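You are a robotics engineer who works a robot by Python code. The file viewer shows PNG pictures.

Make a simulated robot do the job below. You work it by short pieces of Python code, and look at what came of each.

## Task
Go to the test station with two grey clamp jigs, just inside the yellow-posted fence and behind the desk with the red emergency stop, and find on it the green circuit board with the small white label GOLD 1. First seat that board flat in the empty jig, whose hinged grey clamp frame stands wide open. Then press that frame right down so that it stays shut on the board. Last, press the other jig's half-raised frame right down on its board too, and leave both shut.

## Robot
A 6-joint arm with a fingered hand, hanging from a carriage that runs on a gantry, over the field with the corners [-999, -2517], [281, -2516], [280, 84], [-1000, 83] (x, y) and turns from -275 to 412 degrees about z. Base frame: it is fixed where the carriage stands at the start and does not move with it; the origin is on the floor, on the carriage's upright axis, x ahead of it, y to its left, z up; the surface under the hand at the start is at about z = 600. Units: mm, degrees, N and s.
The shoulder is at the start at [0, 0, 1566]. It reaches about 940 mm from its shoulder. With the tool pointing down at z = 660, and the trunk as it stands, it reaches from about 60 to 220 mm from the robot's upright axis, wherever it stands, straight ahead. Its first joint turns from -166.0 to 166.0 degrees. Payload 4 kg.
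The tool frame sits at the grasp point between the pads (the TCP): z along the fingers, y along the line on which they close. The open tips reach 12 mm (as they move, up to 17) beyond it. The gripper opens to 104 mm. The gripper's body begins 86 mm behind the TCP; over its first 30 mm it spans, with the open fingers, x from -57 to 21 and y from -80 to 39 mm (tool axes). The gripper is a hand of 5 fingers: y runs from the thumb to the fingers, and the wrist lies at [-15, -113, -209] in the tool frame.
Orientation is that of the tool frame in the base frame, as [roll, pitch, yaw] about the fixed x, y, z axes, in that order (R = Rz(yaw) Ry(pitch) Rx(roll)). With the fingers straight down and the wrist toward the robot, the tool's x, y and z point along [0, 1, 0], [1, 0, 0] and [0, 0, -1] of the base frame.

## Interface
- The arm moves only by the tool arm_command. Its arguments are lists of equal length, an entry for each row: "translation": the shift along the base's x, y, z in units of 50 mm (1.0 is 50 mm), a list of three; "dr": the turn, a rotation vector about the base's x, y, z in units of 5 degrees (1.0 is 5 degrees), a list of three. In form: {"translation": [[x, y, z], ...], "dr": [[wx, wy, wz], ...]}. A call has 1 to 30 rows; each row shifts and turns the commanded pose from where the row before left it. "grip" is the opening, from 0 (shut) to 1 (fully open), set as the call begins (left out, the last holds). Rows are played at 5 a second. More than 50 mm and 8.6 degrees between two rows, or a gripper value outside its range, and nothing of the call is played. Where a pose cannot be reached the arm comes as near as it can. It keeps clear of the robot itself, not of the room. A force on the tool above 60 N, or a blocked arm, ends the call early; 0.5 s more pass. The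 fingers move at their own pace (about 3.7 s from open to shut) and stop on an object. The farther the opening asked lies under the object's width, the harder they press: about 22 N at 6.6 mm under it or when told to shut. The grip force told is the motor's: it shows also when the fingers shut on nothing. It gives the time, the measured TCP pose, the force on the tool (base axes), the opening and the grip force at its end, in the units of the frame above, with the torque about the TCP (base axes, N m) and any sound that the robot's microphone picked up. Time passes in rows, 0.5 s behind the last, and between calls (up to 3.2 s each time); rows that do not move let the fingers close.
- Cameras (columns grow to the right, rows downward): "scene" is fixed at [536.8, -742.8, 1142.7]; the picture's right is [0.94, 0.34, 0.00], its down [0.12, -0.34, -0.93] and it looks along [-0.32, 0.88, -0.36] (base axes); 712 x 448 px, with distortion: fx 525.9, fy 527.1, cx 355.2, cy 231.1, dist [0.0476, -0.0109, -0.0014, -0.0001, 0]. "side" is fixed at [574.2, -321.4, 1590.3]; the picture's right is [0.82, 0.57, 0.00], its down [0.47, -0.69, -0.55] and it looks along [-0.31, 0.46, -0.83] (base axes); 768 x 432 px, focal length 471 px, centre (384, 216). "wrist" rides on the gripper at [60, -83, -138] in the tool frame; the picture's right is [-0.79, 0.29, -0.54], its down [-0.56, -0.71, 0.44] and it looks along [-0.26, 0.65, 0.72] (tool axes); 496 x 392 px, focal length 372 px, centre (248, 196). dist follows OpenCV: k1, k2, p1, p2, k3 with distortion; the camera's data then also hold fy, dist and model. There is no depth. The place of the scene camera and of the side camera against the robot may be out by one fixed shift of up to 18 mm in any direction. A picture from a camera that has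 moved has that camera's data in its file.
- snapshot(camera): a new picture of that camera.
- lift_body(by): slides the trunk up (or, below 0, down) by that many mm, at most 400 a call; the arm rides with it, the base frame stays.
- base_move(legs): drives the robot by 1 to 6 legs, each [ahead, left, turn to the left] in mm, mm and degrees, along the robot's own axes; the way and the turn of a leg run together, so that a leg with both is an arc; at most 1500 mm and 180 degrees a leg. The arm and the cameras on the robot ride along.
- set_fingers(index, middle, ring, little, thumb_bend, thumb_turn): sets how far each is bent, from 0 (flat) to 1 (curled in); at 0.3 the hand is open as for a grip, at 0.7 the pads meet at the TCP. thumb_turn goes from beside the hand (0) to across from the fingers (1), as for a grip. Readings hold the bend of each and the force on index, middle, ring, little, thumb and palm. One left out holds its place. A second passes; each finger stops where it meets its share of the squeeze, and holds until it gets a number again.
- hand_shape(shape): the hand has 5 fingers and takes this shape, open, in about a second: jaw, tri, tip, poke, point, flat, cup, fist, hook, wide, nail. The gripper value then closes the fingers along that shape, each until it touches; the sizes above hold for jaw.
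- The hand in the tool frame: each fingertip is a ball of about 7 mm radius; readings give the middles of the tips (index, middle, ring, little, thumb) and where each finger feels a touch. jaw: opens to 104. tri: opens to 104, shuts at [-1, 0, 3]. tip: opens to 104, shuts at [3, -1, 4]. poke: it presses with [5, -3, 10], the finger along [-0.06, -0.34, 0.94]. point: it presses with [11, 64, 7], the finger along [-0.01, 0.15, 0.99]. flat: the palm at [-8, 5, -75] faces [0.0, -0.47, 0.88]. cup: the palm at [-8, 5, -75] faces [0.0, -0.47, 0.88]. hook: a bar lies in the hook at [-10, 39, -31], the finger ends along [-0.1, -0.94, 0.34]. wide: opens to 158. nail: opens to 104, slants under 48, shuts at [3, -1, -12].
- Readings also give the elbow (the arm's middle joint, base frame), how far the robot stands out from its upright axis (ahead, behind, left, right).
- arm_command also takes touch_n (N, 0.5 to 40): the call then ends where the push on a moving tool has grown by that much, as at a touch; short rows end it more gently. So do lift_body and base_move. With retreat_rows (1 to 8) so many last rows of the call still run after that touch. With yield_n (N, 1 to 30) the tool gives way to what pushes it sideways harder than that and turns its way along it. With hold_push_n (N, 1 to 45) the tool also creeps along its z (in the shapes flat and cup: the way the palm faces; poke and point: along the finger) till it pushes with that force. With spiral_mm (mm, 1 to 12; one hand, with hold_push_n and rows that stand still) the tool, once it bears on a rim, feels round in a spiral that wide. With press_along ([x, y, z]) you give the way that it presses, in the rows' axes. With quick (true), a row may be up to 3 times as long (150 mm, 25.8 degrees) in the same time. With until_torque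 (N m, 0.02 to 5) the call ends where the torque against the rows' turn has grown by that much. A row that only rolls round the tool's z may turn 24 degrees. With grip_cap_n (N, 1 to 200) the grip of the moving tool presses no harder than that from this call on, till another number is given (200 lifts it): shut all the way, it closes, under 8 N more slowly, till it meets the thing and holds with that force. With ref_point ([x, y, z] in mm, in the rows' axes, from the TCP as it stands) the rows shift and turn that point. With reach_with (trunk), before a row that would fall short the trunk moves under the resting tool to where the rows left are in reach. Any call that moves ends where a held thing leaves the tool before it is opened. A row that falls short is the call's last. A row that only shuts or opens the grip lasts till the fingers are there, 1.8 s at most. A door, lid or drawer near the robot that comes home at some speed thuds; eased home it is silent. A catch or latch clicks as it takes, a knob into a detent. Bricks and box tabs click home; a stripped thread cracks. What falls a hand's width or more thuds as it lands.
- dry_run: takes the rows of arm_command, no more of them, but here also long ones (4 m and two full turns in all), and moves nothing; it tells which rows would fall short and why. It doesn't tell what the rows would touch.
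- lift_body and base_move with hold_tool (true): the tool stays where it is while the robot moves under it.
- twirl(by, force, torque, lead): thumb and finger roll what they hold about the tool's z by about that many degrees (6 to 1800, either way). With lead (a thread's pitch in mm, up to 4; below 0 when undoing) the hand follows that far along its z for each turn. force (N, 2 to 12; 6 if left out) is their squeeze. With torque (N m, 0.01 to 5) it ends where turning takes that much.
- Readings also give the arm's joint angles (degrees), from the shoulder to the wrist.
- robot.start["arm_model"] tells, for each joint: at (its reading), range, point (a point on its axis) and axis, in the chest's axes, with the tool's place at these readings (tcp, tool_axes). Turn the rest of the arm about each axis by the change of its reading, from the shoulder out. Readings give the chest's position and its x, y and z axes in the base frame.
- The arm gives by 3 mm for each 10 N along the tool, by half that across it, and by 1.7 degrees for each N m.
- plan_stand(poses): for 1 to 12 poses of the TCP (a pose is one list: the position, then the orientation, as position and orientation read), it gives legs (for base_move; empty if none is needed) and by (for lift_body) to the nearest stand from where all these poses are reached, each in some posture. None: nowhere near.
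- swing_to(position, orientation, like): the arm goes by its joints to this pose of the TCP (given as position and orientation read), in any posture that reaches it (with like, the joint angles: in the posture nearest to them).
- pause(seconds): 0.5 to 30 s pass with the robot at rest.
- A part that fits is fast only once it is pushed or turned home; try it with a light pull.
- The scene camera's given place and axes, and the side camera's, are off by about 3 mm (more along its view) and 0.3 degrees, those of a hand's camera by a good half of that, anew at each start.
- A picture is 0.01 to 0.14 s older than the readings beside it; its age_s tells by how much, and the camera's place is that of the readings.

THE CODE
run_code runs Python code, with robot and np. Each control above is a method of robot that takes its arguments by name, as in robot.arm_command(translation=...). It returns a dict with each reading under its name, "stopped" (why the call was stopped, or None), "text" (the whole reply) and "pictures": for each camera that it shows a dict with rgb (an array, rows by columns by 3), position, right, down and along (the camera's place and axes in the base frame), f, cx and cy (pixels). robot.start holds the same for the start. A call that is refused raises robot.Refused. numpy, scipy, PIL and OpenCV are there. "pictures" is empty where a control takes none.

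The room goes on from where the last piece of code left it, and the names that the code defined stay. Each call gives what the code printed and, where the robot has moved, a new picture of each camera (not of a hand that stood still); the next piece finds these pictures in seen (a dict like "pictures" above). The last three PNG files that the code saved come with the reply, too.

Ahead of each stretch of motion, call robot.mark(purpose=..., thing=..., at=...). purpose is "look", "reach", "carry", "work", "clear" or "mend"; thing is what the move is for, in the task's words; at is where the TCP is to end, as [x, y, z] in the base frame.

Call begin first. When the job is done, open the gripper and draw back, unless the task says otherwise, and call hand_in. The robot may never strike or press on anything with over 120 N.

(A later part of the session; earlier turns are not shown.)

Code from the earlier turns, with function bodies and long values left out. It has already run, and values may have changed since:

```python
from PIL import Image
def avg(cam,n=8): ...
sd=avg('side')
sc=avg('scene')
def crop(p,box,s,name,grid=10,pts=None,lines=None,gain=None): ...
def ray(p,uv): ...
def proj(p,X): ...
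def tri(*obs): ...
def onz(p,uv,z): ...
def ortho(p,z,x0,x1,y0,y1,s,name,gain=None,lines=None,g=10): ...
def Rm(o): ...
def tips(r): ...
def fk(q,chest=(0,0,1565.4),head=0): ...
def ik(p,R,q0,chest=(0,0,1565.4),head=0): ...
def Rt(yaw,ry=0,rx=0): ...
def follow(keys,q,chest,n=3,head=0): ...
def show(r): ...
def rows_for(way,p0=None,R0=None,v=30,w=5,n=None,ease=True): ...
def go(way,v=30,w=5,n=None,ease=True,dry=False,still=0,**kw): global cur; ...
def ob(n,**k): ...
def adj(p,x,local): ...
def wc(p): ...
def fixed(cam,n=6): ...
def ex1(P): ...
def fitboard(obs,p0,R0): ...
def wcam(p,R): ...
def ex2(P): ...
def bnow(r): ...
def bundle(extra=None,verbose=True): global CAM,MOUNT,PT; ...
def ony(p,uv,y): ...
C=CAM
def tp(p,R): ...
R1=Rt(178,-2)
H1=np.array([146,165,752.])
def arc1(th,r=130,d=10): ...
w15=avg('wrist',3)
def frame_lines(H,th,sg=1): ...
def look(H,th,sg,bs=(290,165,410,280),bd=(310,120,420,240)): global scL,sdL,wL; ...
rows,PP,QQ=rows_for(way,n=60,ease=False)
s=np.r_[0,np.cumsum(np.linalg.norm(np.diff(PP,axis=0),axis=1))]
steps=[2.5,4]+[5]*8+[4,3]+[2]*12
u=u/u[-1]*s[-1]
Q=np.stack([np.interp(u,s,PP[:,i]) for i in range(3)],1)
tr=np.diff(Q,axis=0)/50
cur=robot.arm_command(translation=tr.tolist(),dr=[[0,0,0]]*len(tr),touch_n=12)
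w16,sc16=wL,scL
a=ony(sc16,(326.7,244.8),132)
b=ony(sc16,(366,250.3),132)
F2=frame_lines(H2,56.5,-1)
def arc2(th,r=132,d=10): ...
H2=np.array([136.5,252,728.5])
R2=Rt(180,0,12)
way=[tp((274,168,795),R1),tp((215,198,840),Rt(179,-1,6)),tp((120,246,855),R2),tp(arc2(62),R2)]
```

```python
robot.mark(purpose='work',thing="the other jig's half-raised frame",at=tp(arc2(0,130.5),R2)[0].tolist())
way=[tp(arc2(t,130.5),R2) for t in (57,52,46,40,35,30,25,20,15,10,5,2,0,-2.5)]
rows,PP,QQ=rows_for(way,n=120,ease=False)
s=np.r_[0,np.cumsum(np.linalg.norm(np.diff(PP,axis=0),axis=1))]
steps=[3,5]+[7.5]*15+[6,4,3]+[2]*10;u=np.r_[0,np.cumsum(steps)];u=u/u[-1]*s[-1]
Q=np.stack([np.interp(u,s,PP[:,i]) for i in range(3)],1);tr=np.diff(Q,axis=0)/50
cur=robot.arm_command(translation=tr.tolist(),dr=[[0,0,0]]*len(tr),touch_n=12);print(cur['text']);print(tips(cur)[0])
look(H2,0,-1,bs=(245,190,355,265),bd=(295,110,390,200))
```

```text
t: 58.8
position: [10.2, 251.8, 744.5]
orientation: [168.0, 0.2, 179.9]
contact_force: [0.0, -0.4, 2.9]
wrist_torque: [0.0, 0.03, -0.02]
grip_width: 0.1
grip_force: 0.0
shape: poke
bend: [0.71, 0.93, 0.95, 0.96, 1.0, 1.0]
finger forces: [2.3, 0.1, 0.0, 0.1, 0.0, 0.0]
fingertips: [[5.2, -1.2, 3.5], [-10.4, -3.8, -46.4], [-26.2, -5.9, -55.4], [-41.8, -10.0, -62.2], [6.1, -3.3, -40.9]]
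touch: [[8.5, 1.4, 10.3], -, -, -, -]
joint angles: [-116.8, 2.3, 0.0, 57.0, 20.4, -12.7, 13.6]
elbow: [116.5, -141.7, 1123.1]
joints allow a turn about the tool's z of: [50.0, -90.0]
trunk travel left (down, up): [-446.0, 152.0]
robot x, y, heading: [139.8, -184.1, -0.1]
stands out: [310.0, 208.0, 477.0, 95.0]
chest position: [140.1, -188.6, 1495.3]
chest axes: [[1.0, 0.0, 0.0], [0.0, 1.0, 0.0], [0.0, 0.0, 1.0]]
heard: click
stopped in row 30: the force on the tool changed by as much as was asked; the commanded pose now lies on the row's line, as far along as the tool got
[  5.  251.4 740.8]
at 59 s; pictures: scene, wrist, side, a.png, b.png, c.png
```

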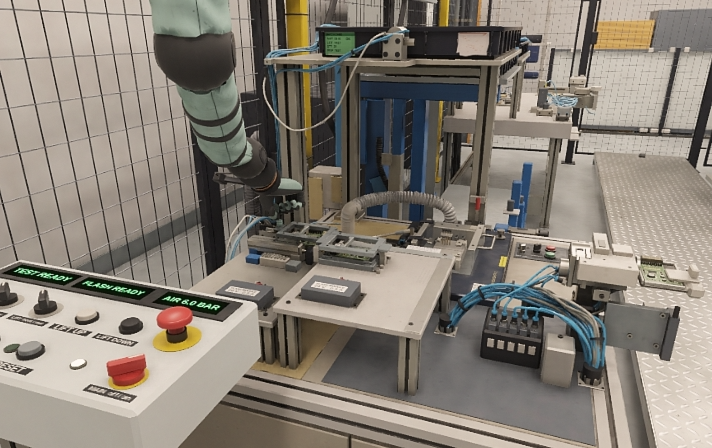

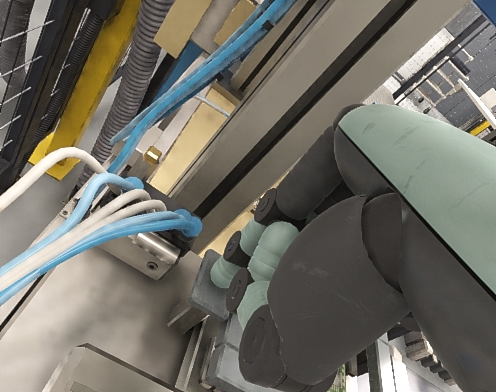

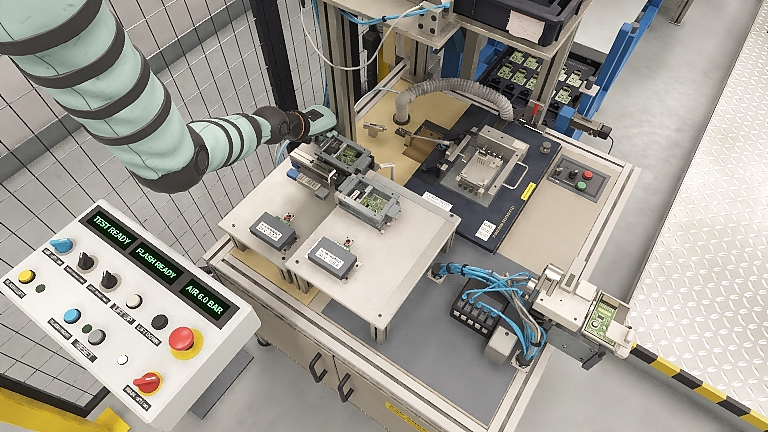

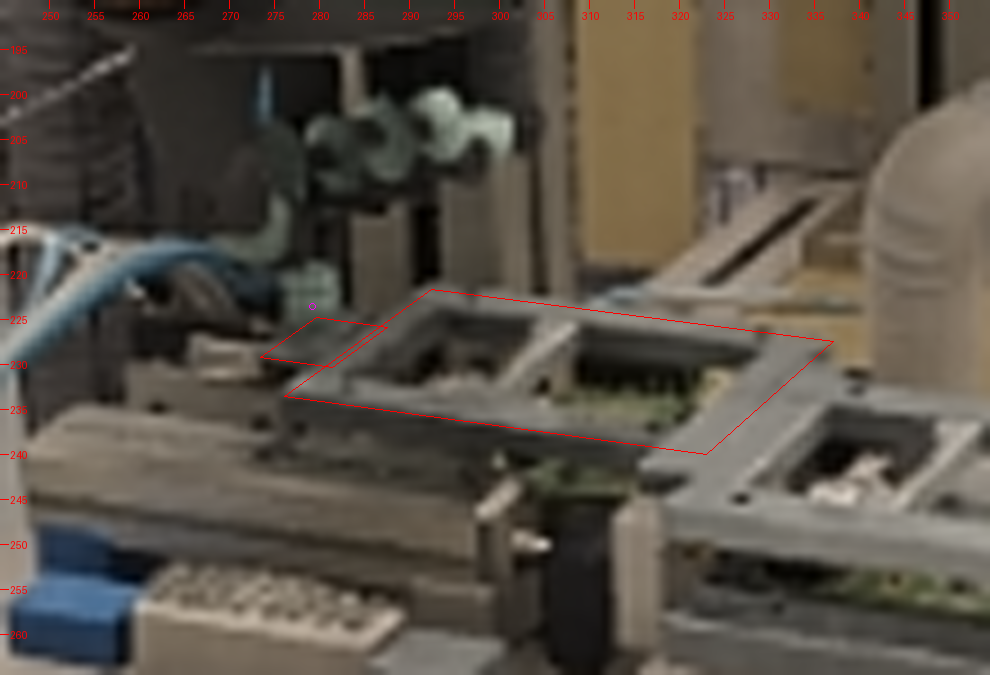

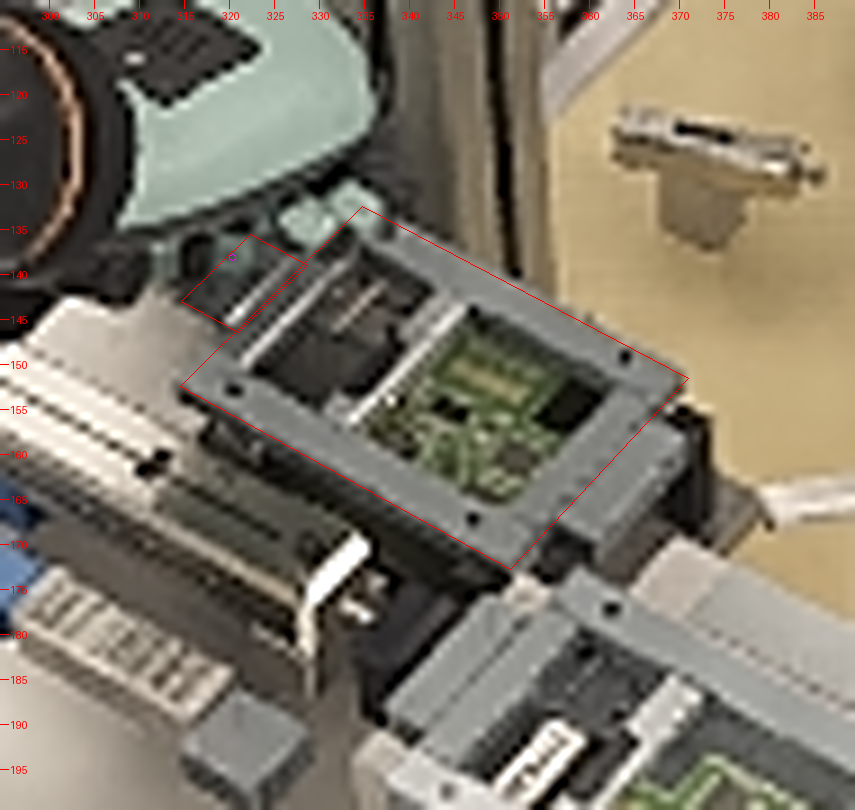

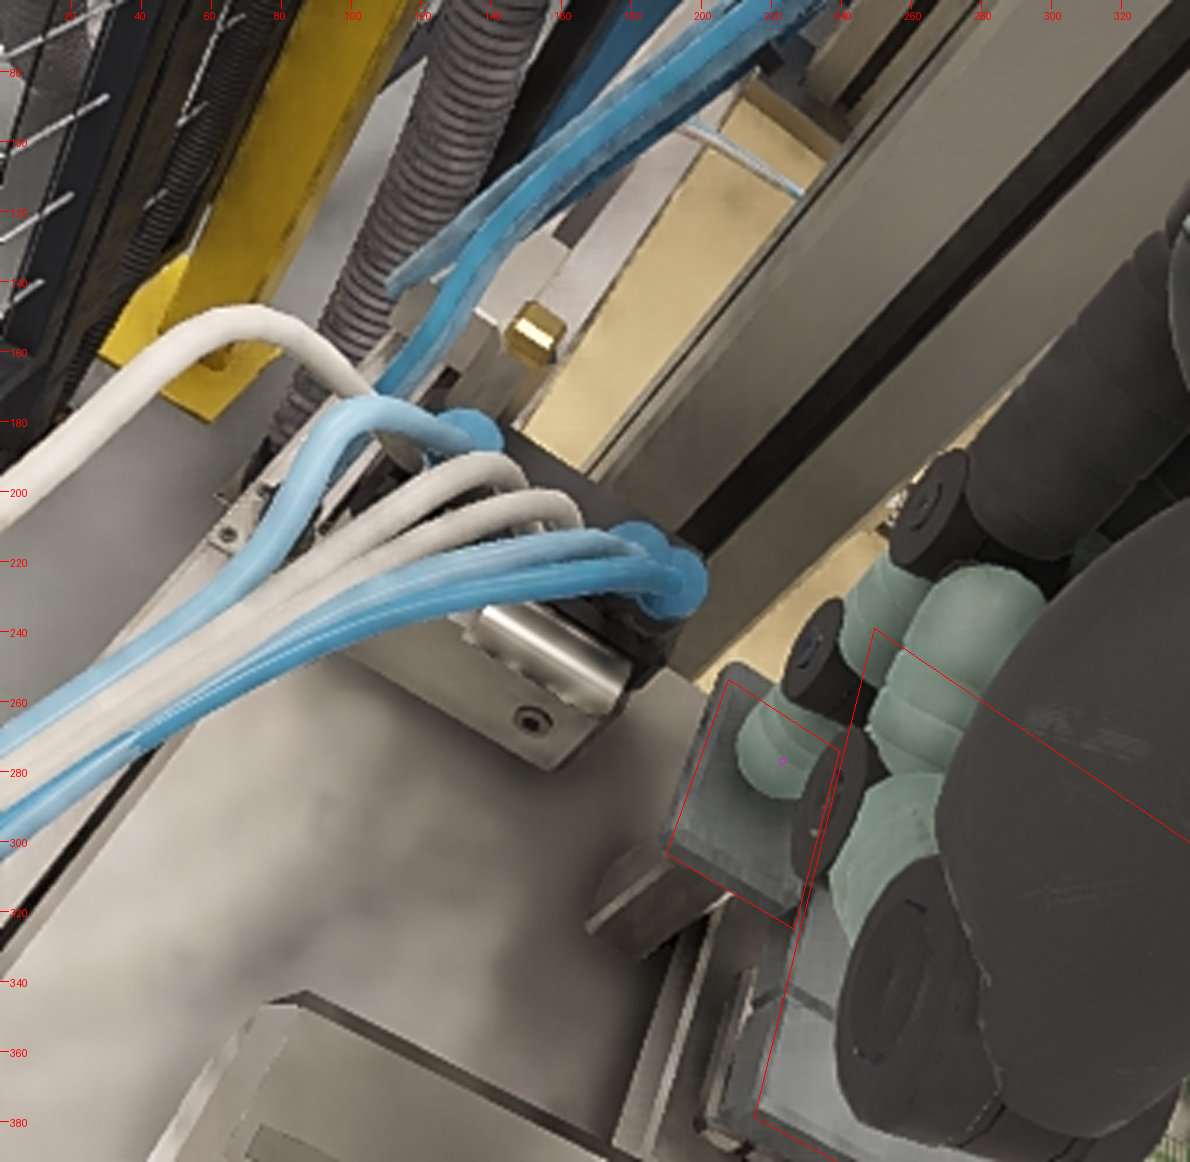

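```python
sc17,sd17=scL,sdL
robot.mark(purpose='clear',thing="the other jig's frame",at=[140,130,910])
go([tp((12,245,785),R2),((140,130,910),Rt(180,0,6))],v=22);print(cur['text'][-150:])
cur=robot.hand_shape(shape='jaw');print(cur['text'])
scF=fixed('scene');sdF=fixed('side');wF=avg('wrist',4)
crop(scF,(260,200,405,285),9,'a.png',5)
crop(sdF,(305,120,415,240),9,'b.png',5)
crop(wF,(0,130,280,392),4,'c.png',20)
```

```text
{'stopped': None, 't': 62.3, 'position': [140.8, 130.1, 910.2], 'orientation': [174.0, -0.4, -179.8], 'contact_force': [0.2, 0.0, -0.6], 'wrist_torque': [0.04, -0.02, 0.02], 'grip_width': 0.1, 'grip_force': 0.0, 'bend': [0.71, 0.93, 0.95, 0.96, 1.0, 1.0], 'finger forces': [0.0, 0.0, 0.2, 0.0, 0.1, 0.0], 'fingertips': [[5.2, -1.2, 3.5], [-10.4, -3.8, -46.4], [-26.2, -5.9, -55.4], [-41.8, -10.0, -62.2], [6.1, -3.3, -40.9]], 'joint angles': [-80.5, -27.3, 0.0, 117.2, -10.0, -46.9, 0.5], "joints allow a turn about the tool's z of": [0.0, 0.0], 'robot x, y, heading': [139.9, -184.1, -0.1], 'chest position': [140.2, -188.6, 1495.5]}
 -0.1]
stands out: [310.0, 94.0, 357.0, 204.0]
chest position: [140.2, -188.6, 1495.5]
chest axes: [[1.0, 0.0, 0.0], [0.0, 1.0, 0.0], [0.0, 0.0, 1.0]]
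t: 63.2
position: [140.6, 130.4, 910.1]
orientation: [174.1, -0.4, -179.8]
contact_force: [-0.1, 0.4, 0.2]
wrist_torque: [0.02, 0.02, 0.02]
grip_width: 96.4
grip_force: 0.0
shape: jaw
bend: [0.33, 0.33, 0.35, 0.4, 0.34, 0.98]
finger forces: [0.1, 0.0, 0.1, 0.0, 0.0, 0.0]
fingertips: [[9.5, 53.1, 4.2], [-10.1, 55.1, 4.5], [-29.9, 52.0, 2.1], [-52.5, 45.2, -13.8], [0.6, -55.3, 2.8]]
joint angles: [-80.6, -27.3, 0.0, 117.2, -9.9, -47.0, 0.6]
elbow: [116.2, -322.9, 1146.1]
trunk travel left (down, up): [-446.0, 152.0]
robot x, y, heading: [139.9, -184.1, -0.1]
stands out: [310.0, 94.0, 389.0, 204.0]
chest position: [140.2, -188.6, 1495.5]
chest axes: [[1.0, 0.0, 0.0], [0.0, 1.0, 0.0], [0.0, 0.0, 1.0]]
at 72 s; pictures: scene, wrist, side, a.png, b.png, c.png
```

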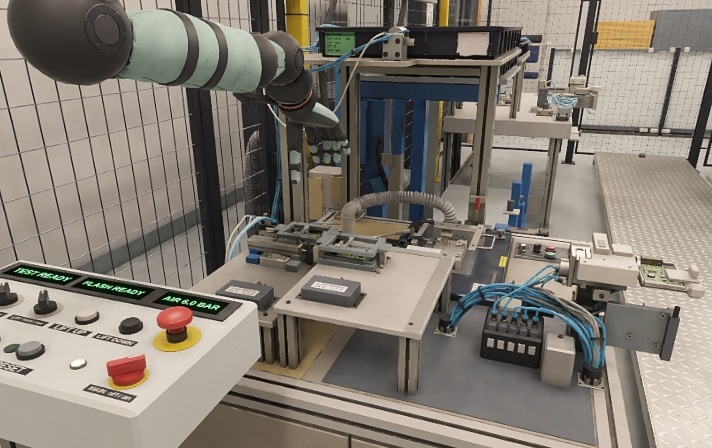

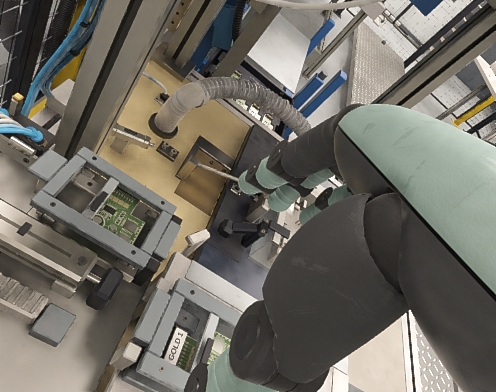

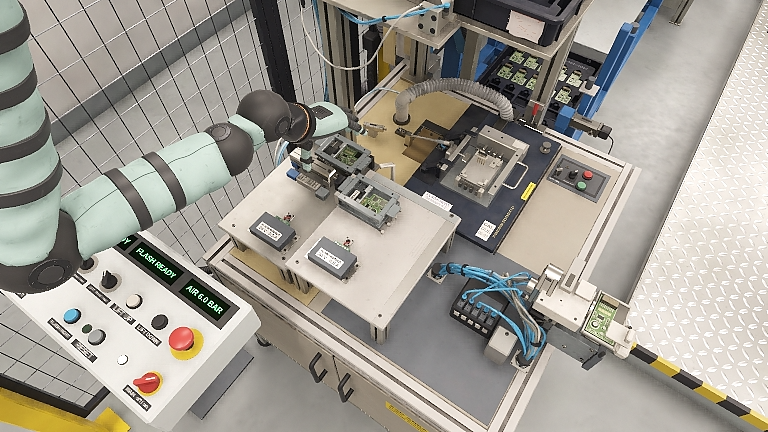

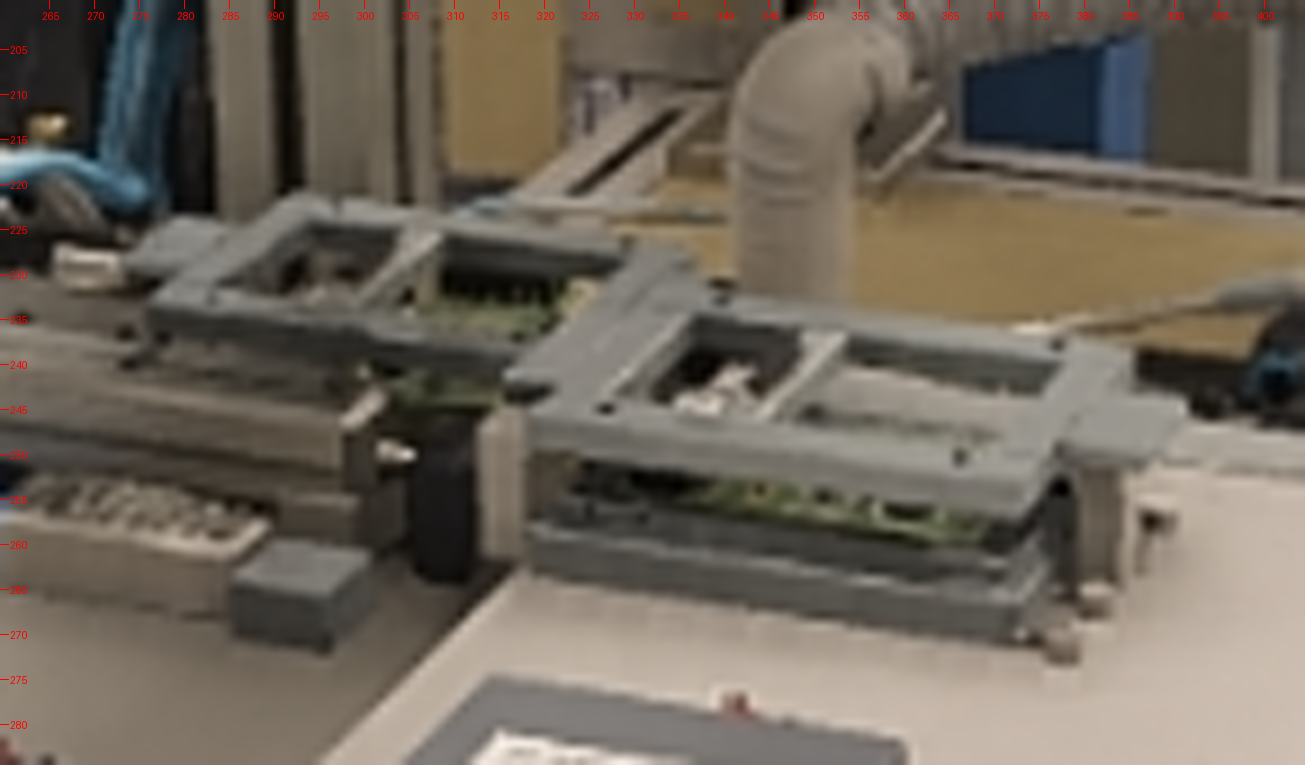

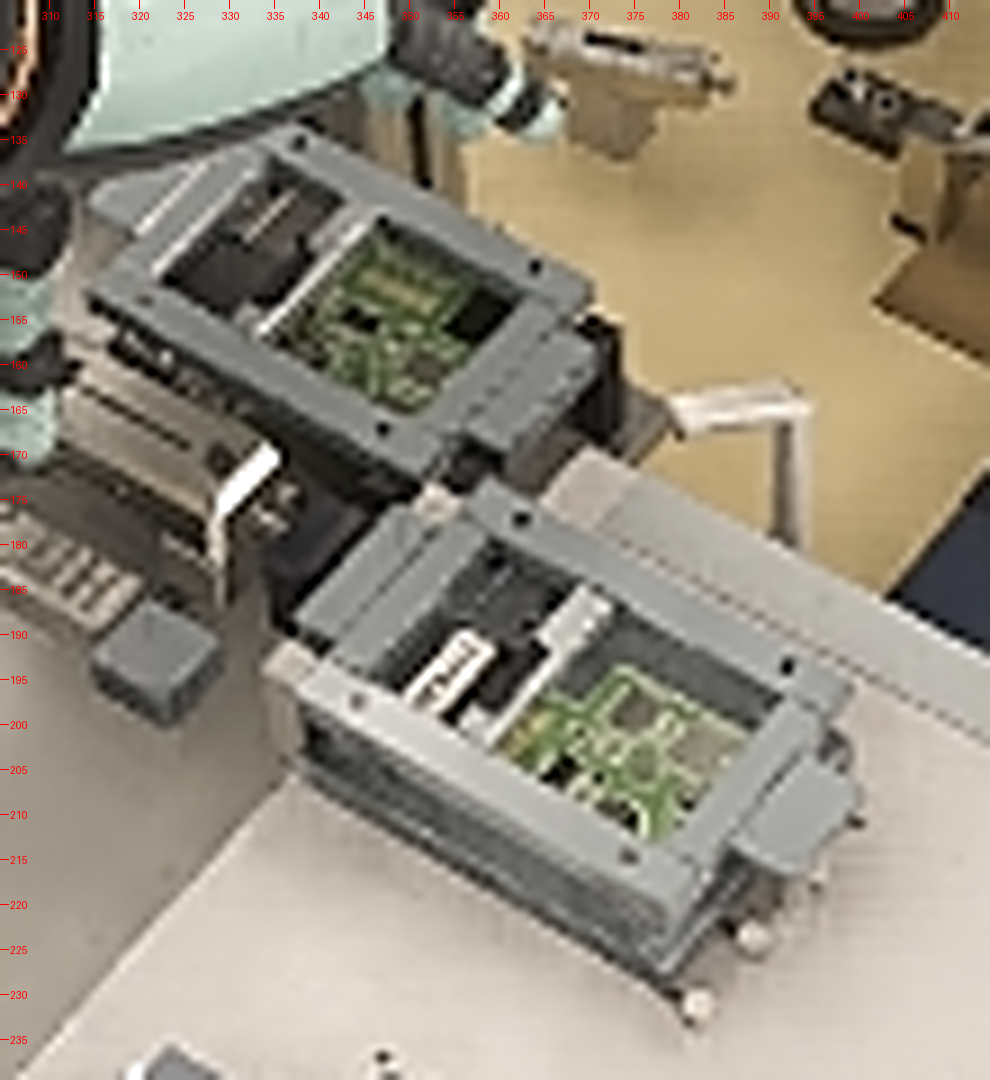

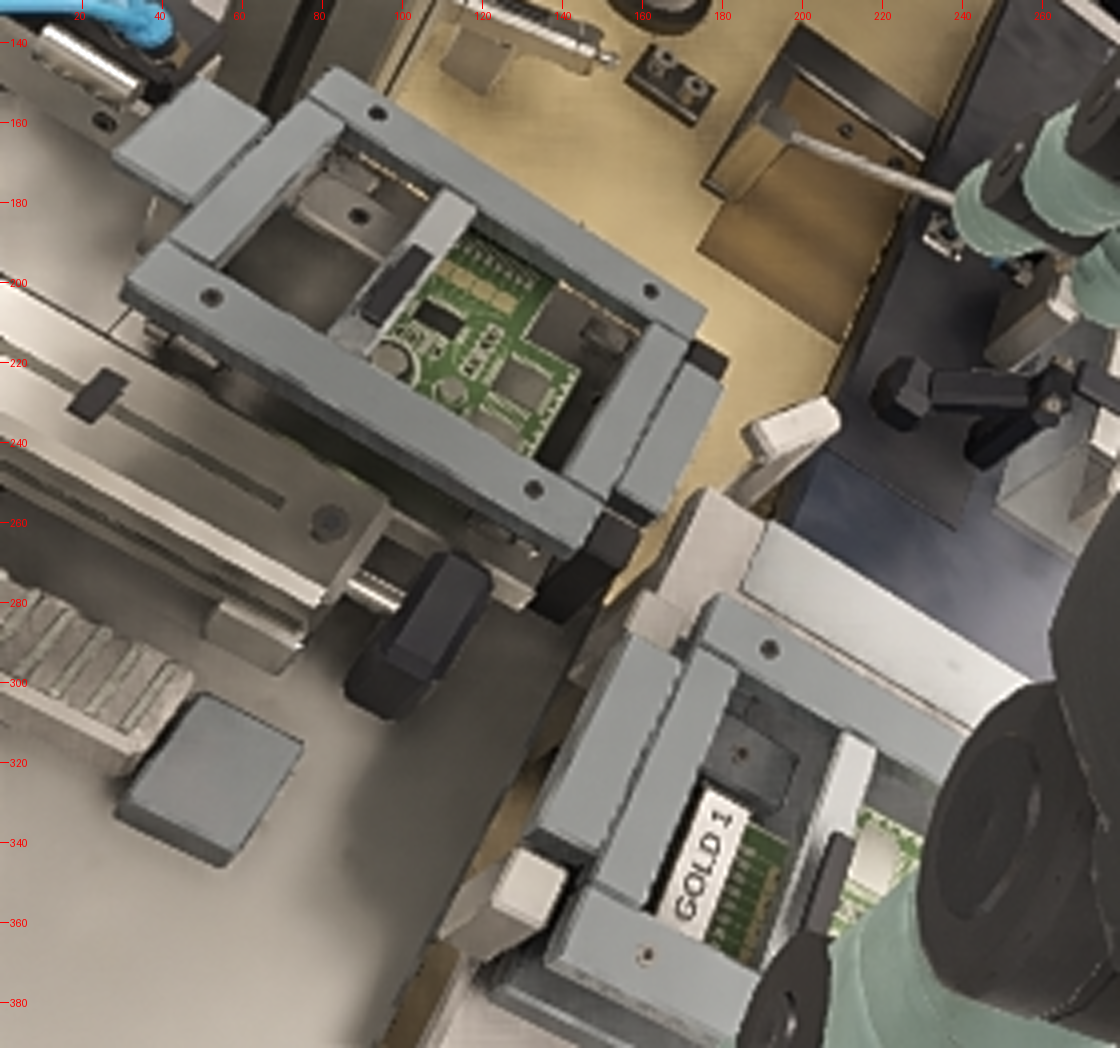

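```python
for nm,y,uvs in [('frame1',131,[(326.7,244.8),(366.1,250.3)]),('frame2',218,[(283.2,232.5),(317,237)])]:
    a,b=[ony(scF,uv,y) for uv in uvs];print(nm,a,b,np.degrees(np.arctan2(b[2]-a[2],b[0]-a[0])).round(2))
print([ony(wc(wF),uv,218) for uv in [(52.3,203.7),(133,251.7)]])
scG=fixed('scene');sdG=fixed('side')
d1=np.abs(scG['rgb']-sc['rgb']).mean(2);d2=np.abs(sdG['rgb']-sd['rgb']).mean(2)
Image.fromarray(np.clip(np.vstack([d1,d2[:,:712]])*4,0,255).astype(np.uint8)).save('a.png')
crop(scG,(260,200,405,285),8,'b.png',5)
```

```text
frame1 [171.5 131.  759.8] [252.  131.  759.9] 0.09
frame2 [ 31.8 218.  735.1] [112.  218.  735.4] 0.22
[array([ 31.8, 218. , 735.8]), array([111.5, 218. , 736.2])]
at 79 s; pictures: a.png, b.png
```

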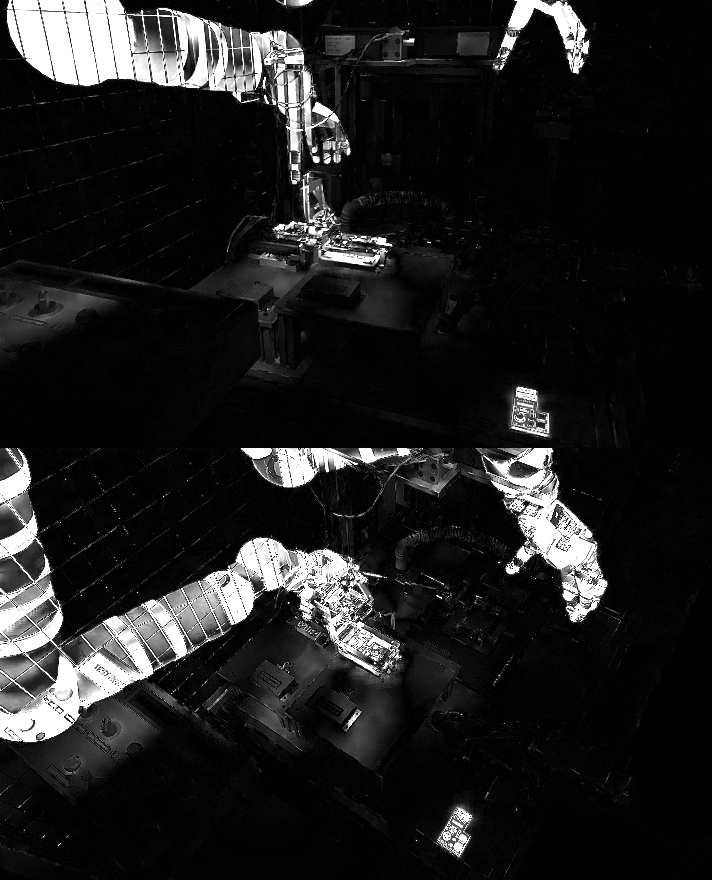

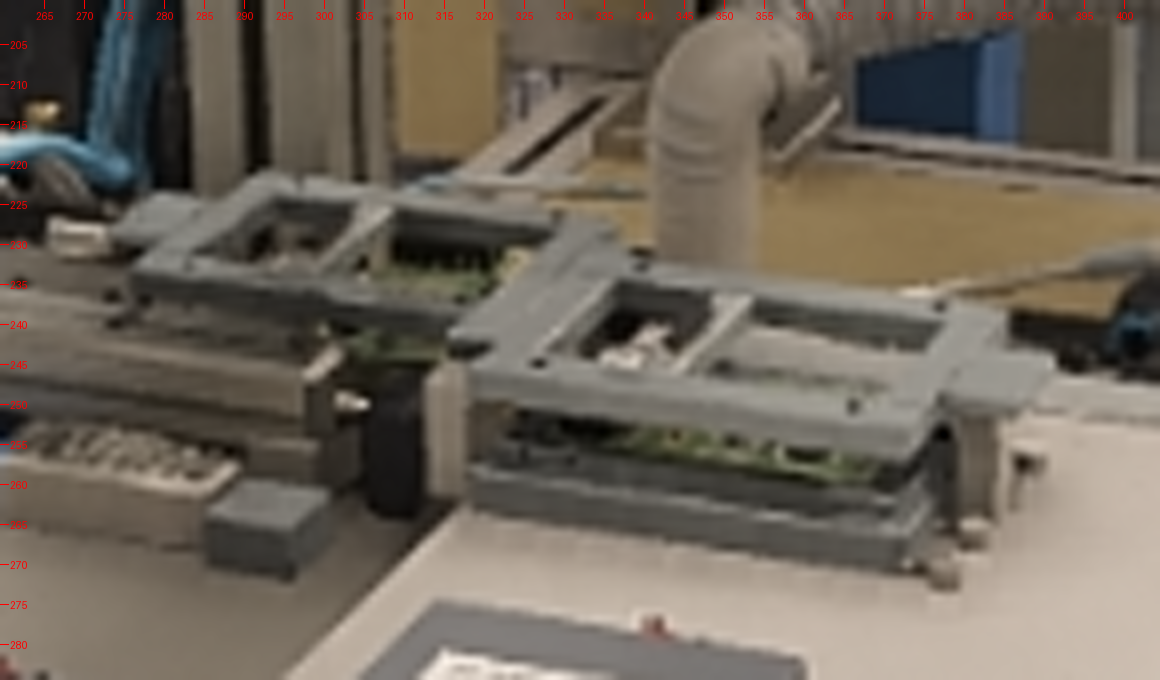

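Request:
hand_in()

```text
Handed in.
```

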